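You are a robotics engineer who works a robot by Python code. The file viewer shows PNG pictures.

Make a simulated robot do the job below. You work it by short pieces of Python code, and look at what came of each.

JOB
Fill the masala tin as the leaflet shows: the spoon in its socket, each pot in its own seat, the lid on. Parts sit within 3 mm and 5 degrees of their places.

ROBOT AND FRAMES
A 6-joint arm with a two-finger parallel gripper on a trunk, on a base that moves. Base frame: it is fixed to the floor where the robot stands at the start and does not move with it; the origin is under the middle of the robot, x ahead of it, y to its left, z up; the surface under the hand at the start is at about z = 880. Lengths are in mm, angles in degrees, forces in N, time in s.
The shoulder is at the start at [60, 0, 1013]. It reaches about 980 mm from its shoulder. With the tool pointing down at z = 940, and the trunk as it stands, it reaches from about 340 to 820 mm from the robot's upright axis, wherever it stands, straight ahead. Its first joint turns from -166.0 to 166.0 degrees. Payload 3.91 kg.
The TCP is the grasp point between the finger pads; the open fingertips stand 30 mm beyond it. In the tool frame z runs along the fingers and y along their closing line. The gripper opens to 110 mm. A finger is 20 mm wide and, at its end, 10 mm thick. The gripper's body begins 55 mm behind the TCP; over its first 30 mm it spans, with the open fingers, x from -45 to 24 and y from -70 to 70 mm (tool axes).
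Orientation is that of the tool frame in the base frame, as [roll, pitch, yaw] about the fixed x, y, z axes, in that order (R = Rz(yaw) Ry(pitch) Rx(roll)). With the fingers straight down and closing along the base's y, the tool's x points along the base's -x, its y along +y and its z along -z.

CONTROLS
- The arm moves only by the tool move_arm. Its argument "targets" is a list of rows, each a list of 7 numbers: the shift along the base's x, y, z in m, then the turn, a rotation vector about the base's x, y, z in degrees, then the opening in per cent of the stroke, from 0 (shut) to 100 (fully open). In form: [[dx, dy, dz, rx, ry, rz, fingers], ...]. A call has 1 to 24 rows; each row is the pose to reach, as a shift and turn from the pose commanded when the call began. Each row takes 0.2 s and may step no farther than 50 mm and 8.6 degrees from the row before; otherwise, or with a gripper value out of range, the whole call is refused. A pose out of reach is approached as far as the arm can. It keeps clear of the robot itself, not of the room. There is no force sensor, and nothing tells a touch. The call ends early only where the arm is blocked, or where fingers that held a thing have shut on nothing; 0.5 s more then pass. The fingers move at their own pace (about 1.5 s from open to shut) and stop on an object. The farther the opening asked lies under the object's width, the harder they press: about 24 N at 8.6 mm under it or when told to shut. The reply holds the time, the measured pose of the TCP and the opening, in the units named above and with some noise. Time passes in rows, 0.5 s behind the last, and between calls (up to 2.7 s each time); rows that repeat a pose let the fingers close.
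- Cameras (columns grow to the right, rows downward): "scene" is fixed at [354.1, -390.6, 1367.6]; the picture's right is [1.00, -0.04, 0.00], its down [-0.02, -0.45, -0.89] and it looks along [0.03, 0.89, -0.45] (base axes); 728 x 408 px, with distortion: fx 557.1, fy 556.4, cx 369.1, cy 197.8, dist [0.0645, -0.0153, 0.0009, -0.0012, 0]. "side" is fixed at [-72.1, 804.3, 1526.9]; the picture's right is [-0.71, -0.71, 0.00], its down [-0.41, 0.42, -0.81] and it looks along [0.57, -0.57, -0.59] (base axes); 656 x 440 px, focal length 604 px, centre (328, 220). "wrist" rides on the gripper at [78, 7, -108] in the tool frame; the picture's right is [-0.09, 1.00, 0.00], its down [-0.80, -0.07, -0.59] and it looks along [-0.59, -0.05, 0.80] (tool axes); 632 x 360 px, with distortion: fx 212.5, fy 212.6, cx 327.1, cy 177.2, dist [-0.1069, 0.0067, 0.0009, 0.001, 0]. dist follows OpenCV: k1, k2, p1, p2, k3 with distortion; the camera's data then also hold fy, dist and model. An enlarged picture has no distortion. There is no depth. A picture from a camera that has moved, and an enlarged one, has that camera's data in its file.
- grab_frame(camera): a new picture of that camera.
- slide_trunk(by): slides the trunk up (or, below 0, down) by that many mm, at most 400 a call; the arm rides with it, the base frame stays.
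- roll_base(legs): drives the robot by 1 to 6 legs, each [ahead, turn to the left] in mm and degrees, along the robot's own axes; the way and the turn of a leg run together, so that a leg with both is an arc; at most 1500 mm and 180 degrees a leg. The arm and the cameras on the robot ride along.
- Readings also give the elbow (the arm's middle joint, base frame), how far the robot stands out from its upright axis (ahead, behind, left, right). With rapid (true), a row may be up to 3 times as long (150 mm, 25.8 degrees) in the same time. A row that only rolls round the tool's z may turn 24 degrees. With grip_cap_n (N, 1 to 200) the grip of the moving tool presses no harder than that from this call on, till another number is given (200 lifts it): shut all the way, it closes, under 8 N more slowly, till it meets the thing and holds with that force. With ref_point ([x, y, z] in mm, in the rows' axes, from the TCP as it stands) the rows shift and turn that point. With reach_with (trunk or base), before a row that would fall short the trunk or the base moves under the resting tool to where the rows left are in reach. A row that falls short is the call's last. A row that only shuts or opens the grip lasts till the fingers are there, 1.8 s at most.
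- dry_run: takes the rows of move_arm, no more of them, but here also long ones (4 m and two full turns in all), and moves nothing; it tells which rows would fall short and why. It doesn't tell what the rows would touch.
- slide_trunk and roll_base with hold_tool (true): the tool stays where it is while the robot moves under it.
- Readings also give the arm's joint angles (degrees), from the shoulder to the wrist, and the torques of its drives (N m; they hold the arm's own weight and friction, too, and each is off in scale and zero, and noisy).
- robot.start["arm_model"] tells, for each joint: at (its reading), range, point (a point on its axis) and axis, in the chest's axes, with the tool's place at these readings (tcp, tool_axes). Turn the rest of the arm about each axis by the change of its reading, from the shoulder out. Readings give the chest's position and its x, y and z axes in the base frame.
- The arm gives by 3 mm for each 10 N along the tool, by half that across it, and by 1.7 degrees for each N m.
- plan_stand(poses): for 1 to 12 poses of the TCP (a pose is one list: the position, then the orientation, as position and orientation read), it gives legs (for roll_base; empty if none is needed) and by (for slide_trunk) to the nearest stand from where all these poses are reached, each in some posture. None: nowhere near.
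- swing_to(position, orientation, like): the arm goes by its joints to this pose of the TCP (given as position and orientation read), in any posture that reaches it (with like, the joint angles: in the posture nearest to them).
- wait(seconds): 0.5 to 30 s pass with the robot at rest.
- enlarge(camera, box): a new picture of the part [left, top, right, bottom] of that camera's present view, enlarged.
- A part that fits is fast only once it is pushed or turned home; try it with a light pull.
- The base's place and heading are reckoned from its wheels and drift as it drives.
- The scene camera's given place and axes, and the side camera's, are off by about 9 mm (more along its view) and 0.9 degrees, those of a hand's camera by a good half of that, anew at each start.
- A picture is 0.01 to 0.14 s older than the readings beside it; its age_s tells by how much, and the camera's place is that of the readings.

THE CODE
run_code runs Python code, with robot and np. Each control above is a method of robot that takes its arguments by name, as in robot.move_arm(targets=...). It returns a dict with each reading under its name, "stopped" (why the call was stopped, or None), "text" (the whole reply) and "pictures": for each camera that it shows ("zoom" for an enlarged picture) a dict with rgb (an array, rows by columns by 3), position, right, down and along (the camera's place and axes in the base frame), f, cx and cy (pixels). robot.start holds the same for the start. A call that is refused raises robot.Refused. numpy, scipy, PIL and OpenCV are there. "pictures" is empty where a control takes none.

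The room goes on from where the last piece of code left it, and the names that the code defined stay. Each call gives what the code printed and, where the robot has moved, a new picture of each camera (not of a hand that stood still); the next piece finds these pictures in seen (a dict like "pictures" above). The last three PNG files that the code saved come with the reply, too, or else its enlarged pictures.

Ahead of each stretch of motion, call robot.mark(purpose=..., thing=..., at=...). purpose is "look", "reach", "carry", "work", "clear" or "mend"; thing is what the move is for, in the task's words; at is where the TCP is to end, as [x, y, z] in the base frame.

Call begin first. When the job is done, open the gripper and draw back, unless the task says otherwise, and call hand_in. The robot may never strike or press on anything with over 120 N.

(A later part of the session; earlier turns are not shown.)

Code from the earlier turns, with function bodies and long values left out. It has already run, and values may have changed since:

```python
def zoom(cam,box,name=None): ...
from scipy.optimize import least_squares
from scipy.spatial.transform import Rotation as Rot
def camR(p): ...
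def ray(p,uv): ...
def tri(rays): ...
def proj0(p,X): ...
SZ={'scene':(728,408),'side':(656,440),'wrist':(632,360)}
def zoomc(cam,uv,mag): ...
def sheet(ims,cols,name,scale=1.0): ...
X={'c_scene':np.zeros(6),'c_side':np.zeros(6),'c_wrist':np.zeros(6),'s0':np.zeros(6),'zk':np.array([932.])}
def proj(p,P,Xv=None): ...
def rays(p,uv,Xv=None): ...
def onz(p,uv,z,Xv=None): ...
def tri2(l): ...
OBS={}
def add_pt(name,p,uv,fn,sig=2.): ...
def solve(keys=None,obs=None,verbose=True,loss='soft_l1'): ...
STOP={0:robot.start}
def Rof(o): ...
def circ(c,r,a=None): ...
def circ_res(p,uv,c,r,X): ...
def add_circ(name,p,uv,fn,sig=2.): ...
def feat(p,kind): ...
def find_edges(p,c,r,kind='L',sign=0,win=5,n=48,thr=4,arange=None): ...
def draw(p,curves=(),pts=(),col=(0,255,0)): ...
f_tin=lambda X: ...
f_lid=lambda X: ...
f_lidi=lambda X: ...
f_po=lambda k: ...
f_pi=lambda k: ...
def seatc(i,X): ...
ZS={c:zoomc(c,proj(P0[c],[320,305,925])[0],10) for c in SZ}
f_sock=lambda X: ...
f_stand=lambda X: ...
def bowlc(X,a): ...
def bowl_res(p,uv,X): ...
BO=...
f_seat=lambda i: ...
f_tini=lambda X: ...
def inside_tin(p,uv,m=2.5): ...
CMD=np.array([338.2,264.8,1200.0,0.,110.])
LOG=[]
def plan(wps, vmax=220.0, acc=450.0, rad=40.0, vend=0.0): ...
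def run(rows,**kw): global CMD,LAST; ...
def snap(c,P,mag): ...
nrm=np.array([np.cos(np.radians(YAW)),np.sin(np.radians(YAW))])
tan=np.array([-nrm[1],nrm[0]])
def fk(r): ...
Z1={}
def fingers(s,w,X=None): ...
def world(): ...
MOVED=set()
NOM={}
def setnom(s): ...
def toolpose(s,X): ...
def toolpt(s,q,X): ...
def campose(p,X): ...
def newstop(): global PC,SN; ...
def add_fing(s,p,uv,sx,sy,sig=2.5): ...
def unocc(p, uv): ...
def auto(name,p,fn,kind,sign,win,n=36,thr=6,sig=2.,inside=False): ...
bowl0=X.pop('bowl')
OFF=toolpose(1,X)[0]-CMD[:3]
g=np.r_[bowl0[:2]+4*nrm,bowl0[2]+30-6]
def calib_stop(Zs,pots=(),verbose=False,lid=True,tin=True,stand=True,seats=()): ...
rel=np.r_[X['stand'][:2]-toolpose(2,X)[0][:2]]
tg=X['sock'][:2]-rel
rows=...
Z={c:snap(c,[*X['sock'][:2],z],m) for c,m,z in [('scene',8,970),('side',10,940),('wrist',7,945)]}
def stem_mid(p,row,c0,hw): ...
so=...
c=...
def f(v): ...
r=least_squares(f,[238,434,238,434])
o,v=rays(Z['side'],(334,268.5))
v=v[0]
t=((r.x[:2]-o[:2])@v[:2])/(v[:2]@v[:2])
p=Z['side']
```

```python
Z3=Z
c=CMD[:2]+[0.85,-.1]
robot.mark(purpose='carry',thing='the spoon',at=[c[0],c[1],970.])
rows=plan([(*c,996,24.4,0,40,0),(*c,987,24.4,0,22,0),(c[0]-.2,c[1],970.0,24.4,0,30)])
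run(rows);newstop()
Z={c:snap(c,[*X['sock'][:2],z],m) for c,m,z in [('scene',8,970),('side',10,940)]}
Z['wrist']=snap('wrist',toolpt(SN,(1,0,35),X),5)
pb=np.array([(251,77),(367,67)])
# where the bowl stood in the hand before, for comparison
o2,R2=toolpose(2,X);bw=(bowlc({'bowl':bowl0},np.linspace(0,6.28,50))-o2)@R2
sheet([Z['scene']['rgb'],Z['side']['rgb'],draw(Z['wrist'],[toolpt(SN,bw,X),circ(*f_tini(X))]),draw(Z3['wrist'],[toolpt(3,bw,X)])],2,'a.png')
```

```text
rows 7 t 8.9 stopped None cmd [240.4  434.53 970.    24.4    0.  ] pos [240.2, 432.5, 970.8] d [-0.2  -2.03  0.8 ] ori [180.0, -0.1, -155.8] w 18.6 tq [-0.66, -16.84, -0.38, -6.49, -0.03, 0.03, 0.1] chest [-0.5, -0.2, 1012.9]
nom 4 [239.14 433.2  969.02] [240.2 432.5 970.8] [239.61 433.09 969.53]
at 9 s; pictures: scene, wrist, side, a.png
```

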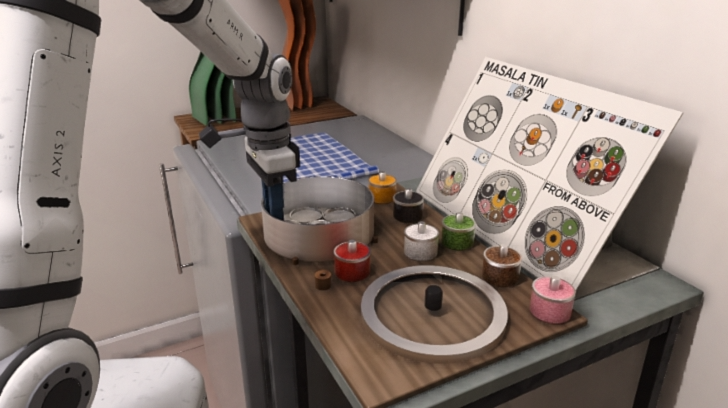

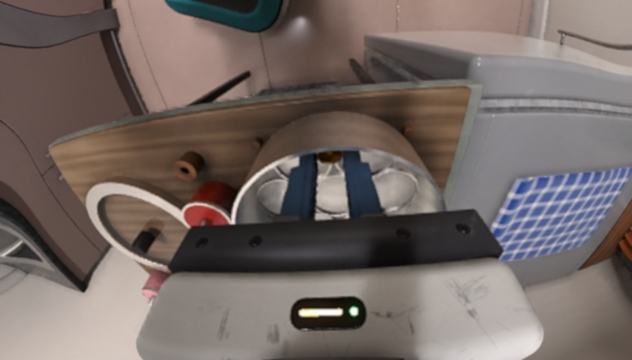

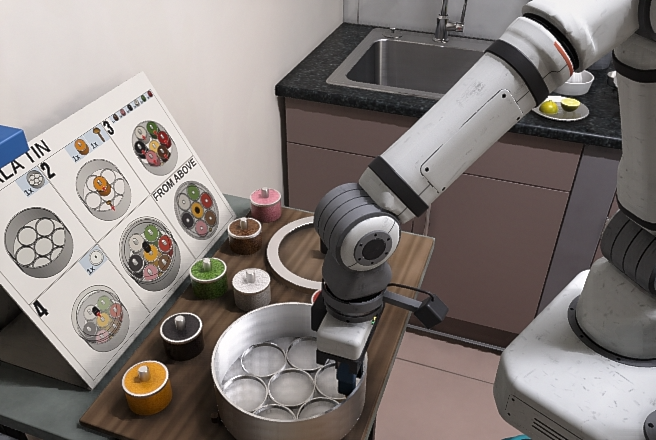

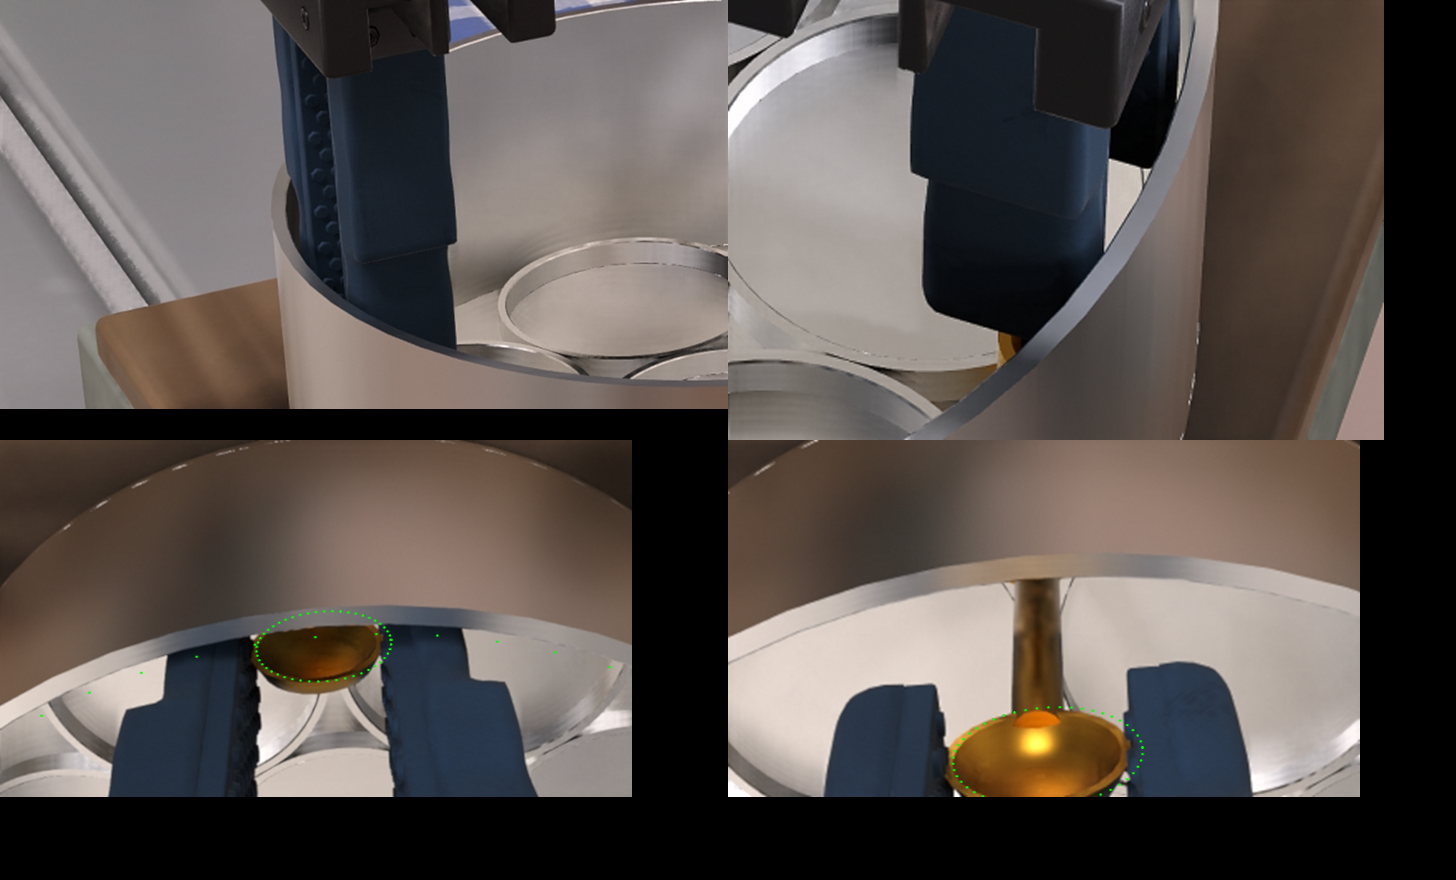

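```python
Z['lid']=snap('wrist',[400,290,900],2.5);Z['tin']=snap('wrist',[*X['tin']-45*nrm,945],2.3)
for w in (10,7):
    auto(('tin','tin',SN),Z['tin'],f_tin,'min',-1,w,48,5);auto(('lid','lid',SN),Z['lid'],f_lid,'min',-1,w,36,8)
    solve(['s%d'%SN],[k for k in OBS if k[-1]==SN and k[0]!='fing'],verbose=False)
calib_stop({k:Z[k] for k in('tin','lid','wrist')},['red'],seats=range(-1,6))
solve();
for s in range(1,5):print(s,toolpose(s,X)[0]-LOG[s-1][0][:3],fk(STOP[s])-LOG[s-1][0][:3],NOM[s][0]-LOG[s-1][0][:3])
for sy in(-1,1):print(np.linalg.norm(toolpt(SN,(10,sy*23,20),X)[:2]-X['tin']),X['tinri'])
sheet([draw(Z[k],world()+[circ(*f_tini(X))]) for k in('tin','lid','wrist')]+[draw(Z[k],fingers(SN,20.5)) for k in('scene','side')],2,'a.png')
```

```text
tool [240.84 433.68 970.18] minus cmd [ 0.44 -0.85  0.18] rpy [-179.95   -0.11 -155.74]
cost 97.45323819977965 n 2401
c_scene [-1.1  -5.96 -1.74  0.84  0.78  0.42] +- [1.5  0.59 1.87 0.03 0.11 0.06]
c_side [ 5.17 -0.81  0.99  0.37  0.63  0.03] +- [1.39 0.67 1.73 0.03 0.1  0.07]
c_wrist [-2.68 -3.14 -1.03 -0.13  0.17 -0.1 ] +- [0.23 0.31 0.46 0.07 0.08 0.1 ]
s0 [ 0.15 -0.41 -0.77 -0.06  0.04  0.  ] +- [0.32 0.34 0.48 0.05 0.07 0.05]
zk [948.4] +- [0.46]
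yellow [430.86 600.89] +- [0.72 0.68]
brown [589.77 313.89] +- [0.73 0.66]
pink [636.14 227.97] +- [0.84 0.78]
black [472.47 519.7 ] +- [0.65 0.6 ]
white [478.61 391.48] +- [0.54 0.49]
green [545.34 421.19] +- [0.67 0.61]
red [365.53 338.7 ] +- [0.34 0.3 ]
tin [311.16 466.92] +- [0.43 0.38]
tinzr [959.27  95.18] +- [0.42 0.22]
lid [474.24 234.38] +- [0.53 0.5 ]
lidzr [904.62  99.58  81.59] +- [0.45 0.23 0.19]
potzr [932.2   27.81  25.29] +- [0.42 0.07 0.06]
seat [901.31  28.66  60.86 -65.27] +- [0.46 0.08 0.15 0.13]
sock [238.52 433.78 917.81   6.87] +- [0.43 0.38 0.52 0.12]
stand [321.11 307.05 911.67  12.02] +- [0.32 0.29 0.46 0.07]
tinri [92.4] +- [0.24]
s1 [ 0.04 -0.5   0.19  0.09  0.01  0.04] +- [0.27 0.27 0.27 0.07 0.07 0.06]
fg [ 9.7   0.81 29.78] +- [0.14 0.18 0.27]
w0 [110.] +- [0.1]
w1 [41.28] +- [0.42]
s2 [-0.23  0.04 -0.06  0.07  0.03  0.03] +- [0.27 0.27 0.28 0.07 0.07 0.06]
w2 [18.74] +- [0.45]
s3 [-0.66  0.34  0.25 -0.04 -0.03 -0.04] +- [0.38 0.33 0.32 0.07 0.07 0.06]
w3 [18.81] +- [0.41]
s4 [ 0.77  0.54  0.19 -0.04 -0.04  0.03] +- [0.38 0.34 0.33 0.07 0.07 0.06]
1 [ 0.72  1.31 -1.53] [ 0.87  0.73 -1.63] [ 0.68  1.81 -1.72]
2 [ 0.06  0.   -0.2 ] [-0.02 -0.22  0.12] [ 0.29 -0.04 -0.14]
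3 [-0.3  -0.36 -1.  ] [-0.58 -0.34 -0.04] [ 0.36 -0.71 -1.25]
4 [ 0.03 -1.14  0.1 ] [-0.79 -1.44 -0.47] [-0.73 -1.68 -0.09]
91.6365583182363 [92.4]
90.86655109269736 [92.4]
at 9 s; pictures: a.png
```

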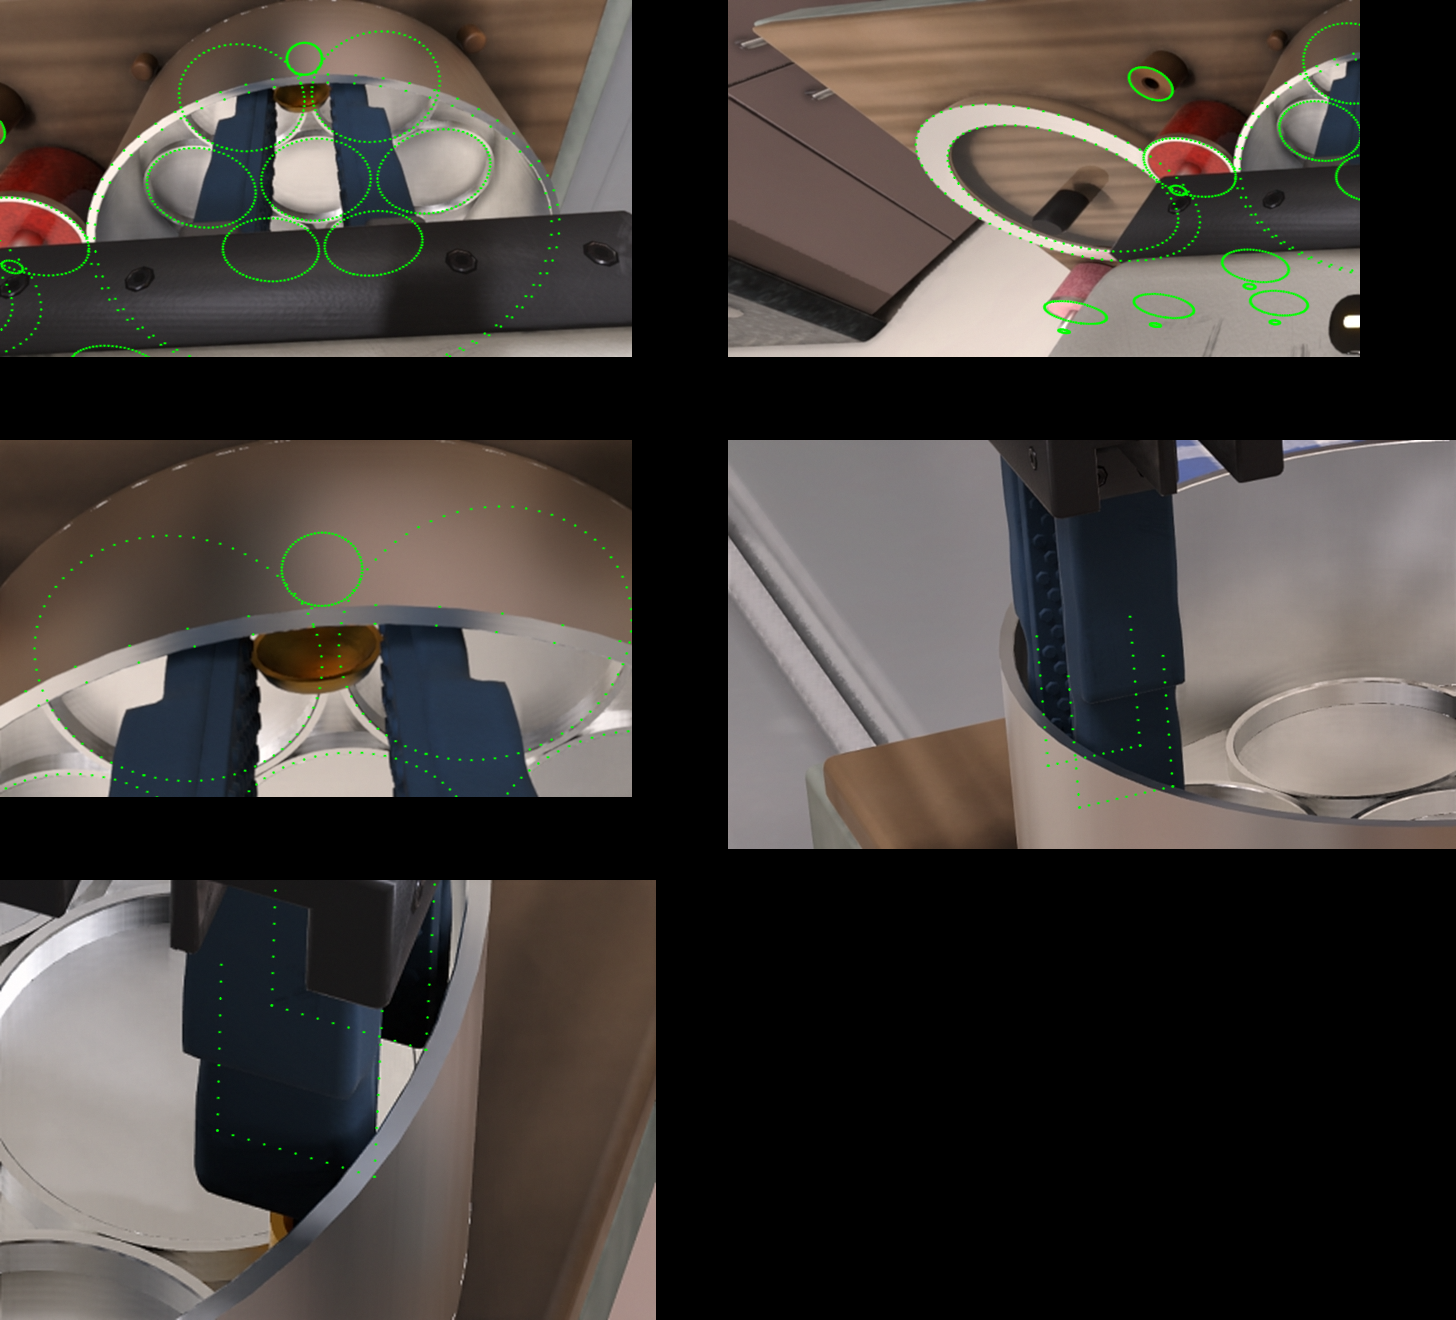

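```python
Y=24.4
c=CMD[:2]+2.0*nrm+.8*tan
robot.mark(purpose='clear',thing='the spoon',at=[c[0],c[1],1005.])
r0=np.r_[CMD[:4],25.5];sv=CMD.copy();CMD=r0.copy();rows=np.vstack([r0,plan([(*c,1005,Y,25.5,90)])]);CMD=sv
run(rows)
ZG=964.8
def reach_pot(k,zup=1030):
    g=X[k]
    robot.mark(purpose='reach',thing='the %s pot'%k,at=[g[0],g[1],ZG])
    rows=plan([(*CMD[:2],zup,Y,CMD[4],220,25),(*g,zup,Y,34,220,35),(*g,977,Y,34,130,0),(*g,ZG,Y,34,45)])
    rows=np.vstack([rows,[*g,ZG,Y,0]])
    return run(rows,grip_cap_n=20)
reach_pot('yellow');newstop()
Z={c:snap(c,[*X['yellow'],930],m) for c,m in [('scene',8),('side',6),('wrist',4)]}
Z['sp']=snap('side',[*X['sock'][:2],940],10)
sheet([draw(p,world()) for p in Z.values()],2,'a.png')
```

```text
rows 4 t 10.6 stopped None cmd [ 241.9   436.08 1005.     24.4    25.5 ] pos [242.0, 436.5, 1004.6] d [ 0.1   0.42 -0.4 ] ori [180.0, 0.0, -155.8] w 25.6 tq [-0.22, -16.33, -0.37, -6.96, -0.07, 0.2, 0.05] chest [-0.5, -0.1, 1012.9]
rows 12 t 14.3 stopped None cmd [430.86 600.89 964.8   24.4    0.  ] pos [430.7, 601.5, 964.6] d [-0.16  0.61 -0.2 ] ori [-179.9, 0.0, -155.6] w 12.1 tq [-0.83, -27.61, -0.33, -8.19, -0.13, 0.1, 0.13] chest [-0.4, -0.1, 1012.9]
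nom 5 [431.23 602.77 964.26] [430.7 601.5 964.6] [429.8  602.2  964.86]
at 14 s; pictures: scene, wrist, side, a.png
```

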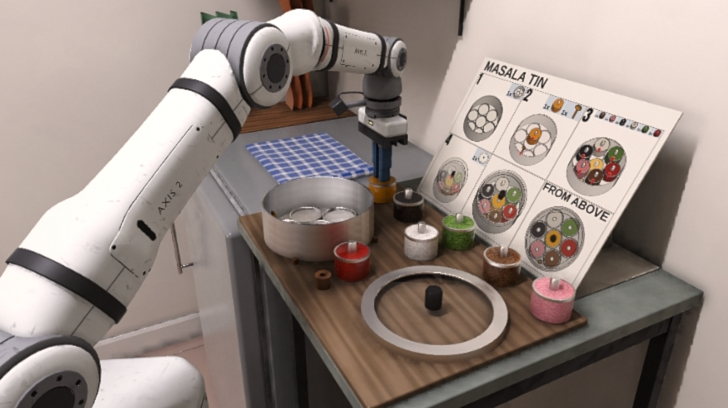

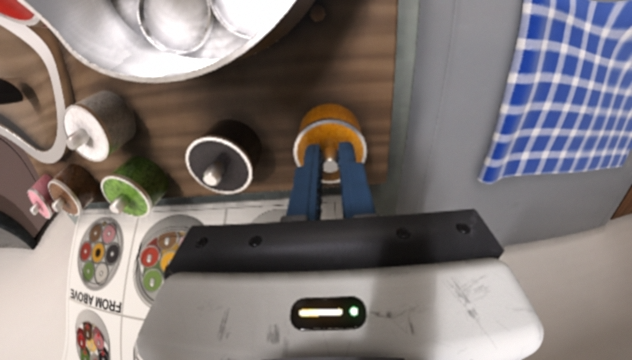

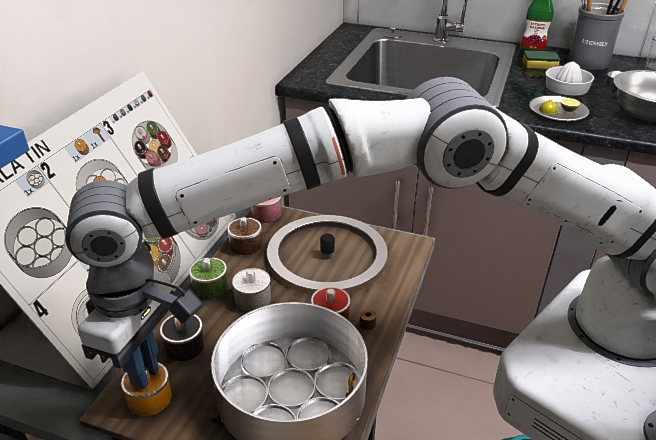

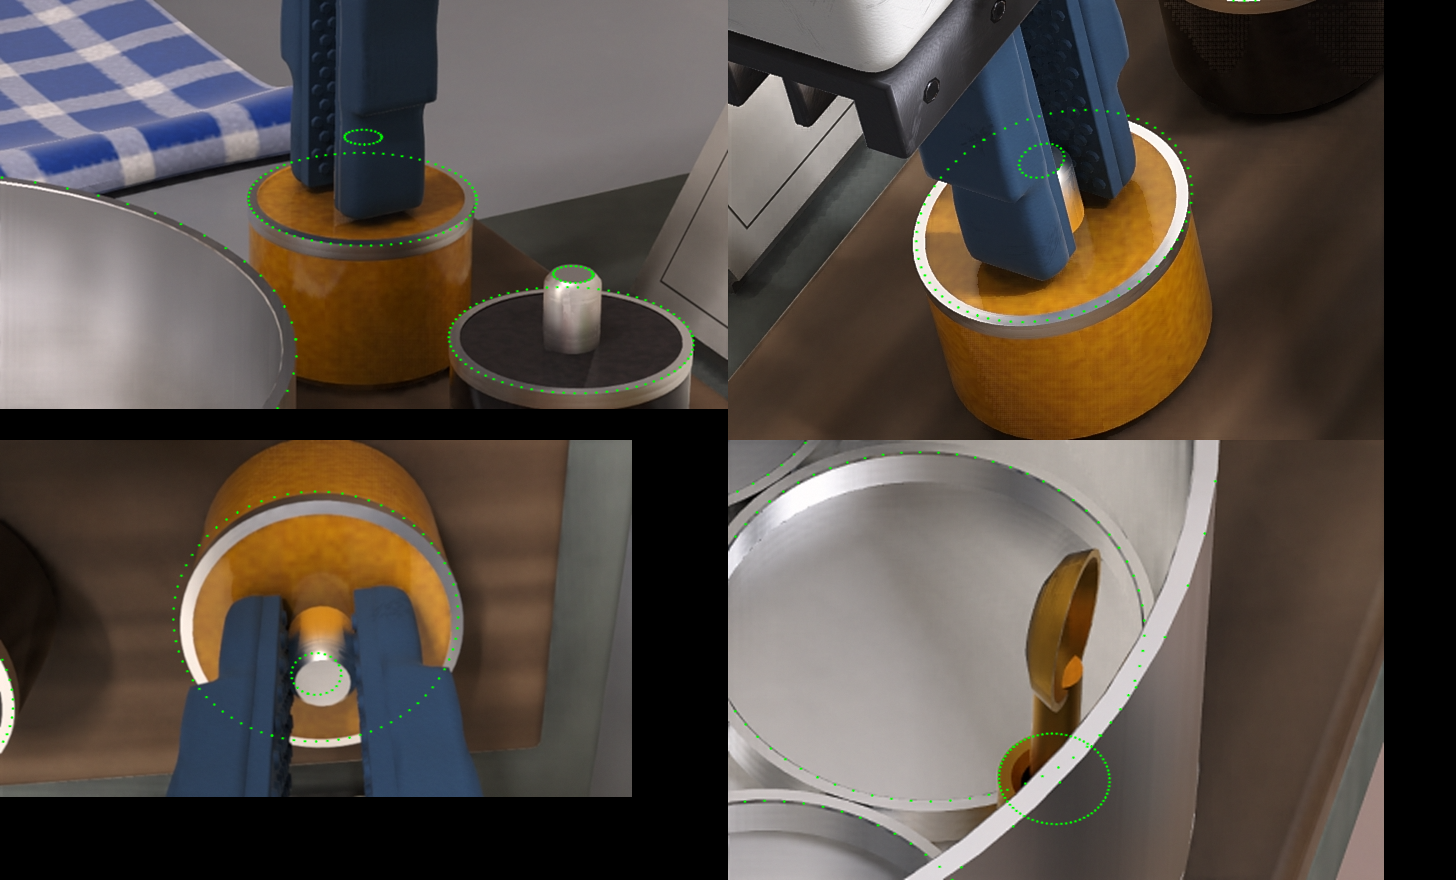

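```python
Z5=Z
MOVED.add('yellow')
def fit_pot(ps,c0,wins=(10,5,3,2.5),fixz=None,white=False):
    c=np.array(c0,float);ro,ri=X['potzr'][1:]
    for w in wins:
        E=[]
        for p in ps:
            E.append((p,unocc(p,find_edges(p,c,ri,'min',0 if white else 1,w,48,4 if white else 6)),ri))
            E.append((p,unocc(p,find_edges(p,c,ro,'min',-1,w,48,6)),ro))
        E=[e for e in E if len(e[1])]
        def f(v): return np.concatenate([circ_res(p,uv,v,r,X) for p,uv,r in E]+([[(v[2]-fixz)*100]] if fixz else []))
        r=least_squares(f,c,loss='soft_l1',f_scale=.7);c=r.x
    return c,len(r.fun),float(np.median(np.abs(r.fun)))
def inhand(p,k):
    c,n,e=fit_pot([p],toolpt(SN,(-.5,0,32.5),X),white=k=='white');o,R=toolpose(SN,X);q=(c-o)@R
    print('in hand',q,'world',c,n,round(e,2));return q,c
Z['L']=snap('wrist',[470,470,930],2.4);Z['T']=snap('wrist',[380,500,950],2.8)
calib_stop({k:Z[k] for k in 'LT'},['black','white','green'],stand=False)
add_fing(5,Z['scene'],(311,190),1,1);add_fing(5,Z['side'],(1111-728,200),1,-1)
solve(verbose=False);print(toolpose(5,X)[0]-CMD[:3],X['tin'],X['sock'])
q,c=inhand(Z['wrist'],'yellow');print(fit_pot([Z['scene'],Z['side']],c,(3,2.5)))
SEAT={'yellow':-1,'red':0,'green':1,'white':2,'black':3,'pink':4,'brown':5}
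for k,i in SEAT.items():
    d=seatc(i,X)[:2]-X['tin'];print(k,seatc(i,X),np.degrees(np.arctan2(d[1],d[0])))
RT=Rof([180,0,180+Y-.15])
def carry_pot(k,q,zh=980):
    tg=seatc(SEAT[k],X)[:2]-(RT@q)[:2]
    robot.mark(purpose='carry',thing='the %s pot'%k,at=[tg[0],tg[1],ZG+3])
    rows=plan([(*CMD[:2],1068,Y,0,200,24),(*tg,1068,Y,0,220,20),(*tg,1040,Y,0,110,0),(*tg,zh+10,Y,0,85,0),(*tg,zh,Y,0,40)])
    return run(rows)
carry_pot('yellow',q);newstop()
Z={c:snap(c,[*X['tin'],920],m) for c,m in [('scene',7),('side',6)]}
Z['wrist']=snap('wrist',toolpt(SN,(0,0,40),X),4);Z['T']=snap('wrist',toolpt(SN,(30,0,40),X),1.6)
calib_stop({'T':Z['T']},['red'],seats=range(0,6))
q,c=inhand(Z['wrist'],'yellow');c2=fit_pot([Z['scene'],Z['side']],c,(4,3,2.5));print(c2,'seat',seatc(-1,X))
sheet([draw(p,world()+[circ(c,27.8)]) for p in Z.values()],2,'a.png')
```

```text
tool [429.51 601.76 964.4 ] minus cmd [-1.35  0.87 -0.4 ] rpy [-179.95   -0.17 -155.62]
[-0.36  1.03 -0.68] [311.53 467.19] [238.71 434.11 917.81   6.88]
in hand [-1.06 -0.03 31.76] world [431.41 602.26 932.36] 66 0.23
(array([431.31, 602.19, 932.29]), 109, 0.26295707789699474)
yellow [311.53 467.19 901.3 ] 0.0
red [336.94 411.77 901.3 ] -65.36441676627152
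green [372.23 461.49 901.3 ] -5.3644167662715025
white [346.81 516.9  901.3 ] 54.635583233728504
black [286.12 522.6  901.3 ] 114.63558323372847
pink [250.83 472.89 901.3 ] 174.6355832337285
brown [276.25 417.47 901.3 ] -125.36441676627149
rows 14 t 17.5 stopped None cmd [310.55 466.78 980.    24.4    0.  ] pos [309.1, 466.9, 980.9] d [-1.45  0.12  0.9 ] ori [-179.9, 0.0, -155.6] w 12.0 tq [-0.83, -19.53, -0.35, -7.28, -0.04, 0.08, 0.11] chest [-0.4, 0.0, 1012.9]
nom 6 [310.74 467.12 979.61] [309.1 466.9 980.9] [309.62 466.82 981.27]
tool [310.33 467.29 980.73] minus cmd [-0.22  0.51  0.73] rpy [-179.91   -0.06 -155.6 ]
in hand [-1.03 -0.01 31.71] world [311.26 467.65 949.01] 49 0.26
(array([311.09, 467.65, 949.39]), 109, 0.2683256467296401) seat [311.53 467.19 901.3 ]
at 17 s; pictures: scene, wrist, side, a.png
```

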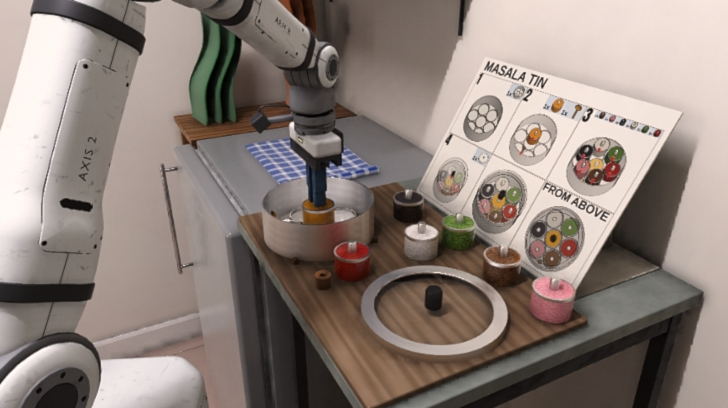

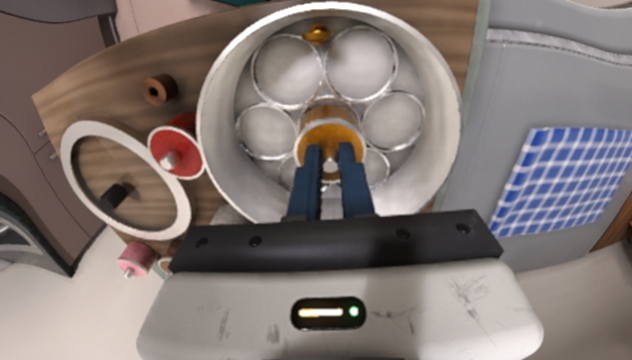

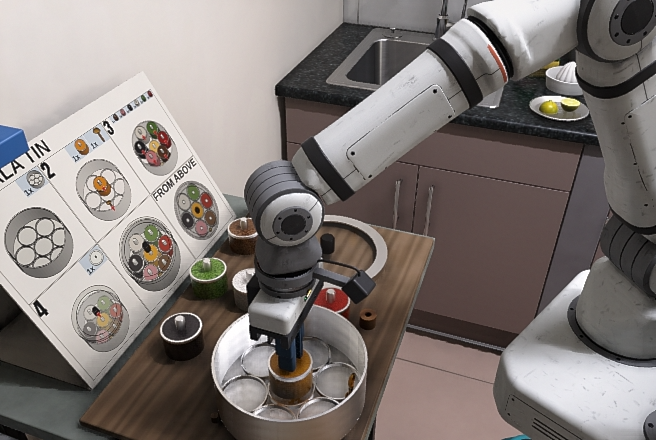

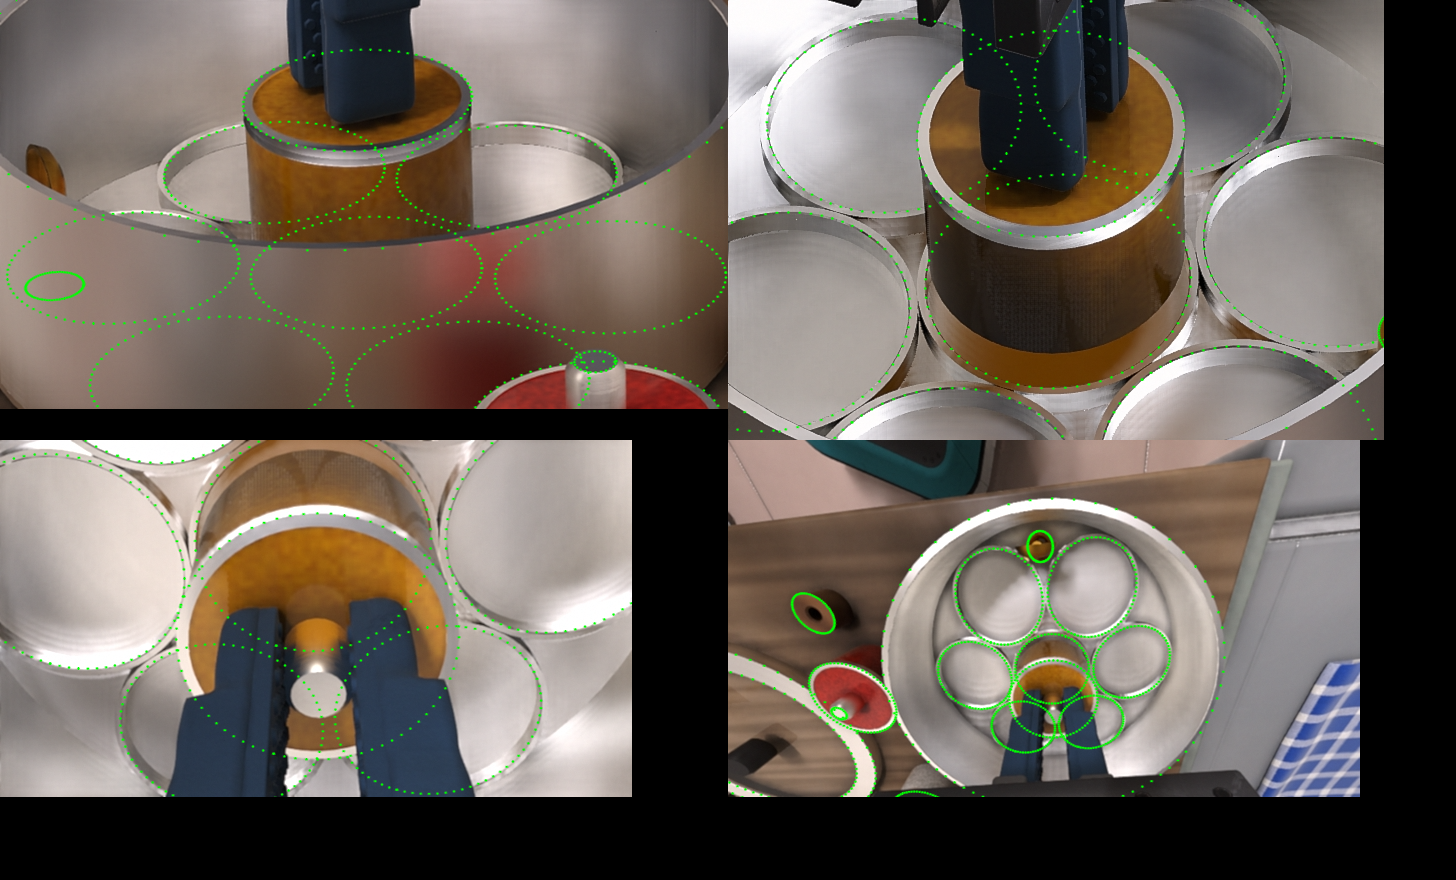

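```python
SP={'wrist':snap('wrist',[*X['sock'][:2],940],9),'side':snap('side',[*X['sock'][:2],940],12),'scene':snap('scene',[*X['sock'][:2],950],12)}
d=seatc(-1,X)[:2]-(c[:2]+c2[0][:2])/2
tg=CMD[:2]+d
robot.mark(purpose='carry',thing='the yellow pot',at=[tg[0],tg[1],966.6])
run(plan([(*tg,974,Y,0,30,0),(*tg,966.6,Y,0,25)]));newstop()
Z={c:snap(c,[*X['tin'],920],m) for c,m in [('scene',7),('side',6)]}
print(fit_pot([Z['scene'],Z['side']],[*X['tin'],935.3],(6,4,3,2.5)),seatc(-1,X))
bexp=np.r_[X['sock'][:2]-2*nrm,945.3,10,24.5,0]
sheet([draw(p,[bowlc({'bowl':bexp},np.linspace(0,6.28,40))]) for p in SP.values()]+[Z['side']['rgb']],2,'a.png')
```

```text
rows 3 t 18.4 stopped None cmd [310.91 466.32 966.6   24.4    0.  ] pos [311.2, 465.6, 968.3] d [ 0.29 -0.72  1.7 ] ori [-179.9, 0.0, -155.6] w 12.0 tq [-0.65, -17.6, -0.38, -6.48, -0.1, 0.18, 0.12] chest [-0.5, -0.2, 1013.0]
nom 7 [310.78 466.1  967.59] [311.2 465.6 968.3] [310.5  465.86 967.93]
(array([312.24, 466.8 , 936.3 ]), 104, 0.2513027480049389) [311.53 467.19 901.3 ]
at 18 s; pictures: scene, wrist, side, a.png
```

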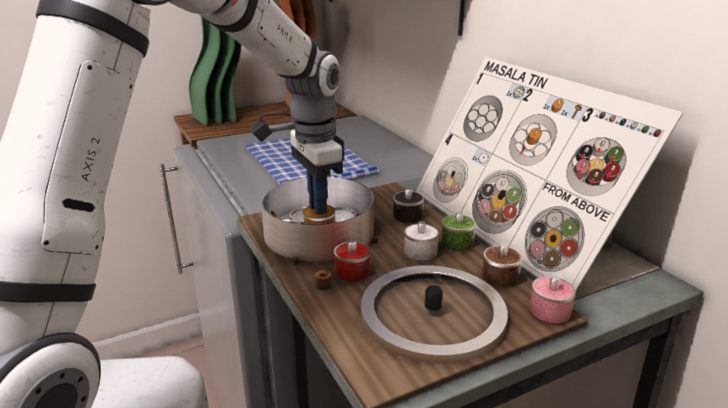

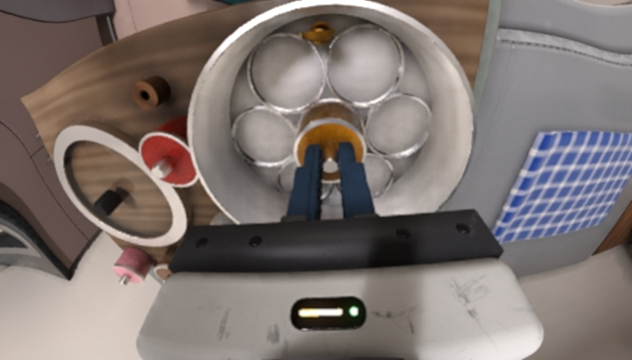

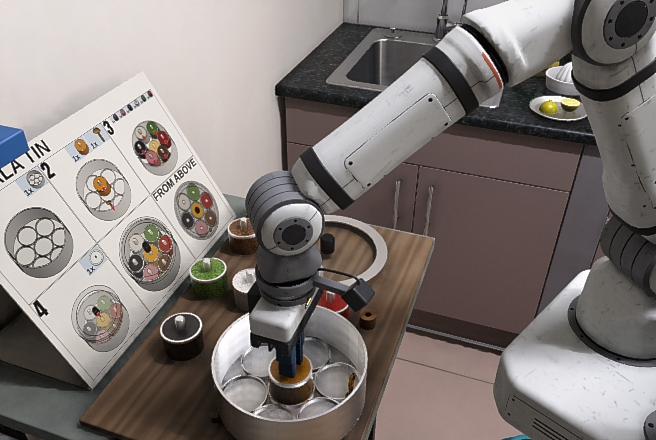

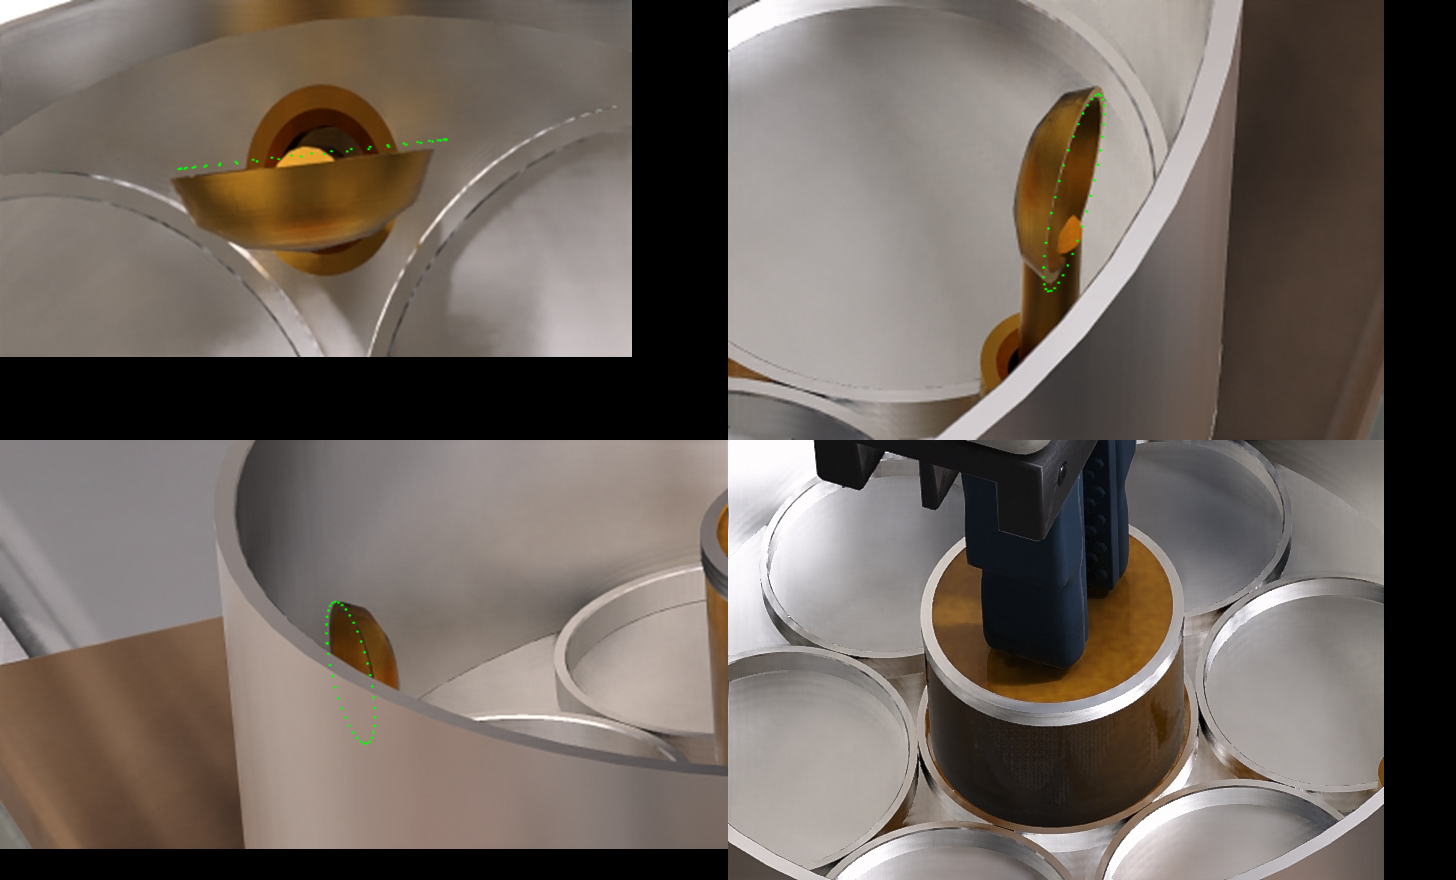

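```python
def release(k):
    robot.mark(purpose='clear',thing='the %s pot'%k,at=[CMD[0],CMD[1],1000.])
    global_cmd=CMD.copy()
    r0=np.r_[CMD[:4],28.];CMD[4]=28.;rows=np.vstack([r0,plan([(*CMD[:2],1000,Y,28,120)])]);CMD[4]=global_cmd[4]
    return run(rows)
def fetch(k):
    reach_pot(k,1025);newstop();MOVED.add(k)
    global Z,q
    Z={'wrist':snap('wrist',toolpt(SN,(0,0,35),X),4)}
    q,c=inhand(Z['wrist'],k)
    return abs(LAST['width']-12)<1.5 and abs(q[0])<4 and abs(q[1])<1 and abs(q[2]-32)<2.5
def hover(k):
    global Z,q,c,c2,cm
    carry_pot(k,q,981);newstop()
    sc=seatc(SEAT[k],X)
    Z={c:snap(c,[*sc[:2],930],m) for c,m in [('scene',7),('side',6)]}
    Z['wrist']=snap('wrist',toolpt(SN,(0,0,40),X),4);Z['T']=snap('wrist',[*(X['tin']*.6+sc[:2]*.4-15*nrm),930],1.6)
    calib_stop({'T':Z['T']},[p for p in ['red'] if p not in MOVED],seats=[SEAT[p] for p in SEAT if p not in MOVED])
    q,c=inhand(Z['wrist'],k);c2=fit_pot([Z['scene'],Z['side']],c,(4,3,2.5),white=k=='white');print(c2,'seat',sc)
    cm=(c+c2[0])/2;print('error wrist',c[:2]-sc[:2],'fixed',c2[0][:2]-sc[:2])
    sheet([draw(p,world()+[circ(cm,27.8)]) for p in Z.values()],2,'a.png')
def setdown(k,gain=.7):
    global Z
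    sc=seatc(SEAT[k],X)
    tg=CMD[:2]+gain*(sc[:2]-cm[:2]);z=CMD[2]-(cm[2]-936.2)-.8
    robot.mark(purpose='carry',thing='the %s pot'%k,at=[tg[0],tg[1],z])
    run(plan([(*tg,z+8,Y,0,30,0),(*tg,z,Y,0,25)]));newstop()
    Z={c:snap(c,[*sc[:2],925],m) for c,m in [('scene',7),('side',6)]}
    Z['wrist']=snap('wrist',toolpt(SN,(0,0,45),X),3.5)
    q2,c=inhand(Z['wrist'],k)
    print('seat',sc)
    sheet([draw(p,[circ([*sc[:2],936.2],27.8)]) for p in Z.values()],2,'b.png')
    return abs(c[2]-936.2)<1.8 and np.linalg.norm(q2-q)<1.2
release('yellow')
if fetch('brown'): hover('brown')
```

```text
rows 4 t 20.1 stopped None cmd [ 310.91  466.32 1000.     24.4    28.  ] pos [312.2, 466.4, 1000.2] d [1.29 0.08 0.2 ] ori [-179.9, 0.0, -155.6] w 28.1 tq [-0.58, -19.49, -0.3, -7.17, -0.04, 0.18, 0.09] chest [-0.5, -0.1, 1012.9]
rows 14 t 24.2 stopped None cmd [590.33 313.43 964.8   24.4    0.  ] pos [591.5, 312.3, 965.2] d [ 1.17 -1.13  0.4 ] ori [179.9, 0.1, -155.7] w 11.9 tq [-0.46, -23.42, -0.38, -7.7, -0.01, 0.07, 0.05] chest [-0.4, -0.2, 1012.9]
nom 8 [590.24 311.47 965.01] [591.5 312.3 965.2] [590.16 312.62 965.08]
in hand [ 0.21 -0.   33.36] world [590.7  311.88 931.75] 67 0.25
rows 17 t 28.1 stopped None cmd [276.44 417.56 981.    24.4    0.  ] pos [276.5, 418.2, 981.7] d [0.06 0.64 0.7 ] ori [179.9, 0.2, -155.7] w 11.9 tq [-0.47, -17.11, -0.28, -7.43, -0.05, 0.21, 0.08] chest [-0.5, -0.2, 1012.9]
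nom 9 [275.51 418.01 981.62] [276.5 418.2 981.7] [275.18 417.57 980.72]
tool [276.11 418.45 981.78] minus cmd [-0.33  0.89  0.78] rpy [ 179.88    0.12 -155.63]
in hand [ 0.17 -0.01 33.44] world [275.99 418.46 948.35] 64 0.24
(array([276.03, 418.2 , 947.63]), 109, 0.2643607846507453) seat [276.25 417.47 901.3 ]
error wrist [-0.26  0.99] fixed [-0.22  0.73]
at 28 s; pictures: scene, wrist, side, a.png
```

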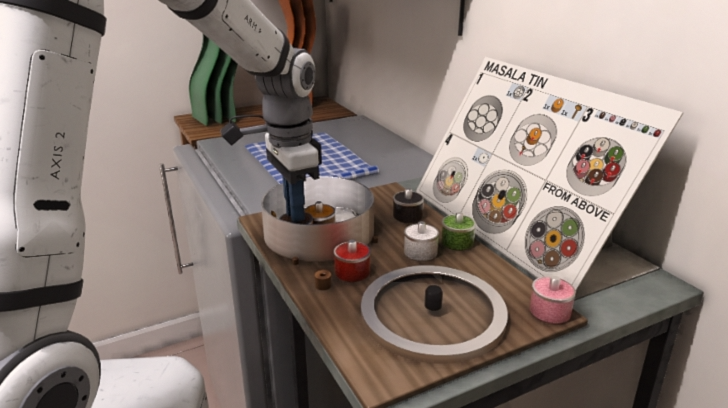

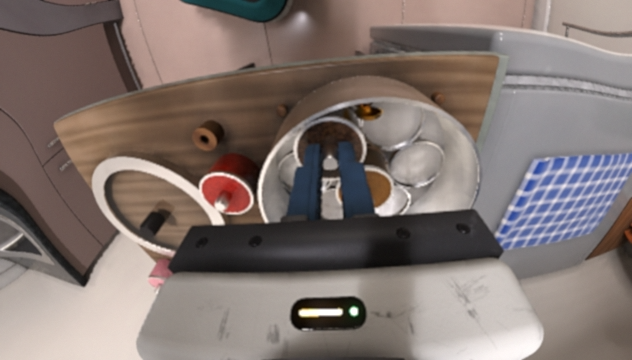

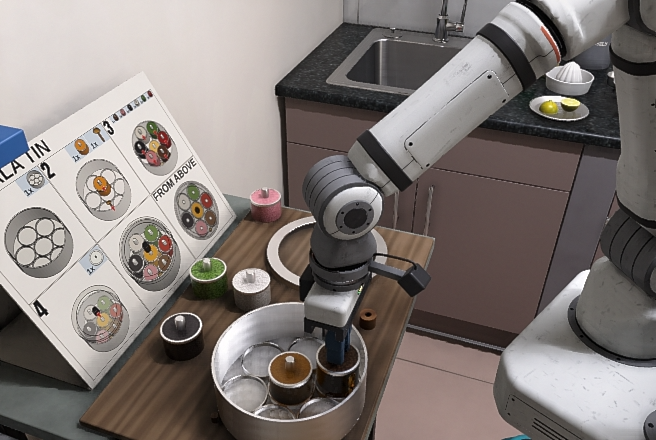

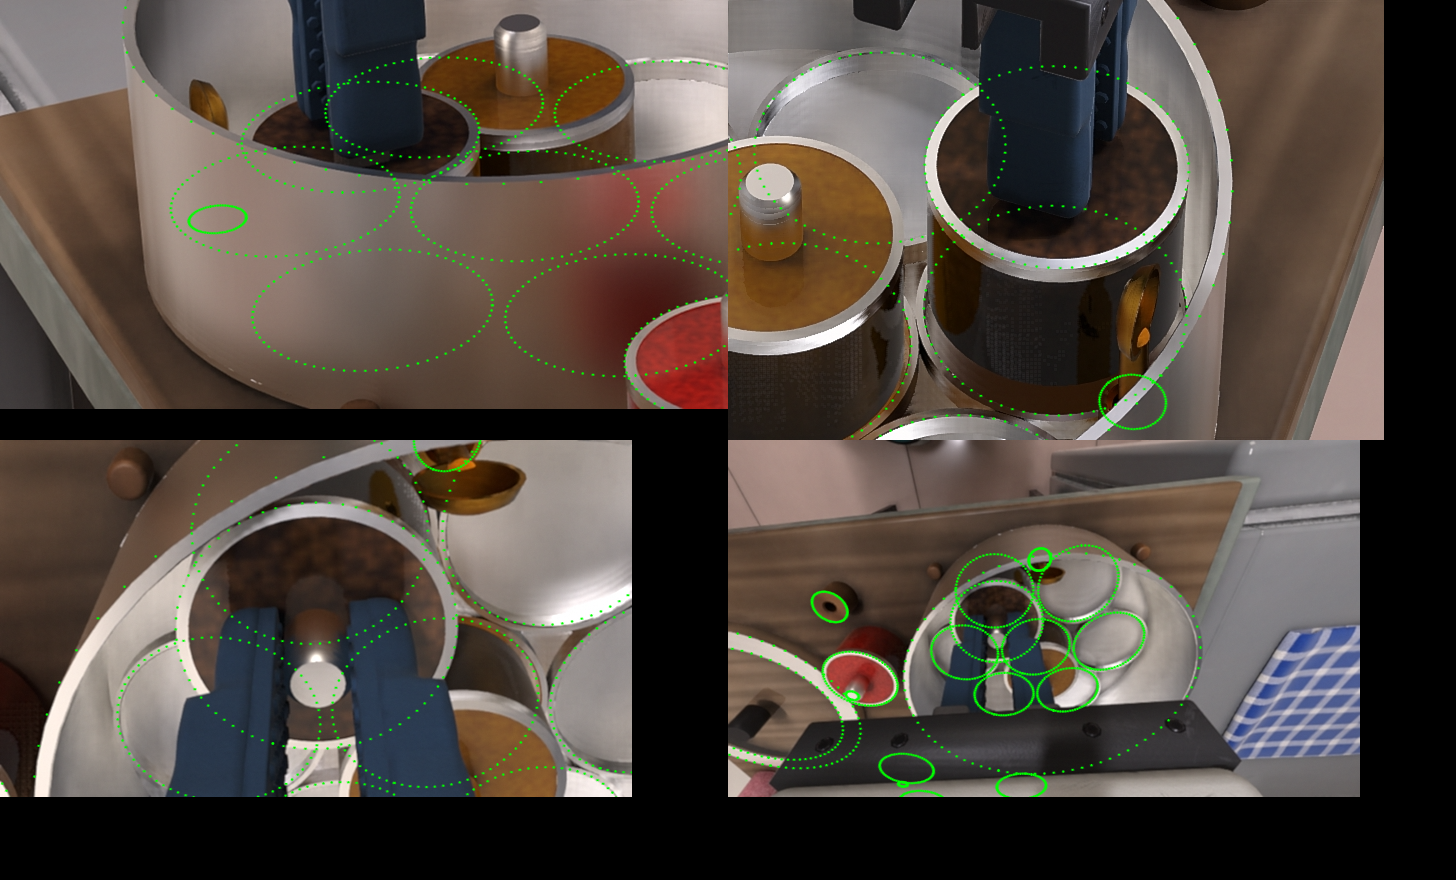

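```python
print('yellow now',fit_pot([Z['scene'],Z['side']],[*X['tin'],936],(5,3,2.5)))
if setdown('brown',.3):
    release('brown')
    if fetch('pink'): hover('pink')
```

```text
yellow now (array([312.24, 466.84, 936.3 ]), 89, 0.24630664149778692)
rows 3 t 29.0 stopped None cmd [276.51 417.31 968.41  24.4    0.  ] pos [277.0, 417.1, 970.1] d [ 0.49 -0.21  1.69] ori [179.9, 0.2, -155.7] w 11.9 tq [-0.69, -15.11, -0.28, -6.42, -0.02, 0.15, 0.07] chest [-0.5, -0.2, 1012.9]
nom 10 [277.84 417.3  969.65] [277.  417.1 970.1] [276.98 416.89 969.81]
in hand [ 0.12 -0.03 33.49] world [277.4  417.2  936.38] 53 0.25
seat [276.25 417.47 901.3 ]
rows 4 t 30.7 stopped None cmd [ 276.51  417.31 1000.     24.4    28.  ] pos [277.2, 417.0, 1000.1] d [ 0.69 -0.31  0.1 ] ori [179.9, 0.2, -155.7] w 28.0 tq [-0.94, -15.9, -0.39, -7.38, -0.05, 0.22, 0.11] chest [-0.5, -0.1, 1012.9]
rows 16 t 35.4 stopped None cmd [636.64 227.28 964.8   24.4    0.  ] pos [637.2, 227.0, 963.9] d [ 0.56 -0.28 -0.9 ] ori [-179.9, -0.2, -155.5] w 12.2 tq [-0.48, -23.6, -0.33, -7.88, -0.06, 0.04, 0.07] chest [-0.3, -0.1, 1012.9]
nom 11 [636.78 228.74 963.64] [637.2 227.  963.9] [635.86 227.95 964.76]
in hand [ 0.    0.01 32.46] world [636.9  227.79 931.31] 70 0.23
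rows 20 t 39.7 stopped None cmd [250.84 472.88 981.    24.4    0.  ] pos [252.3, 471.5, 980.2] d [ 1.46 -1.38 -0.8 ] ori [-179.8, -0.2, -155.5] w 12.2 tq [-0.74, -18.57, -0.4, -7.71, -0.04, 0.15, 0.1] chest [-0.4, 0.0, 1012.9]
nom 12 [251.39 472.55 980.71] [252.3 471.5 980.2] [251.07 472.18 981.19]
tool [252.17 472.12 980.73] minus cmd [ 1.33 -0.77 -0.27] rpy [-179.91   -0.18 -155.45]
in hand [ 0.01  0.   32.38] world [252.09 472.03 948.34] 57 0.24
(array([251.9 , 471.91, 948.61]), 111, 0.26221511219762855) seat [250.83 472.89 901.3 ]
error wrist [ 1.25 -0.86] fixed [ 1.07 -0.98]
at 40 s; pictures: scene, wrist, side, b.png, a.png
```

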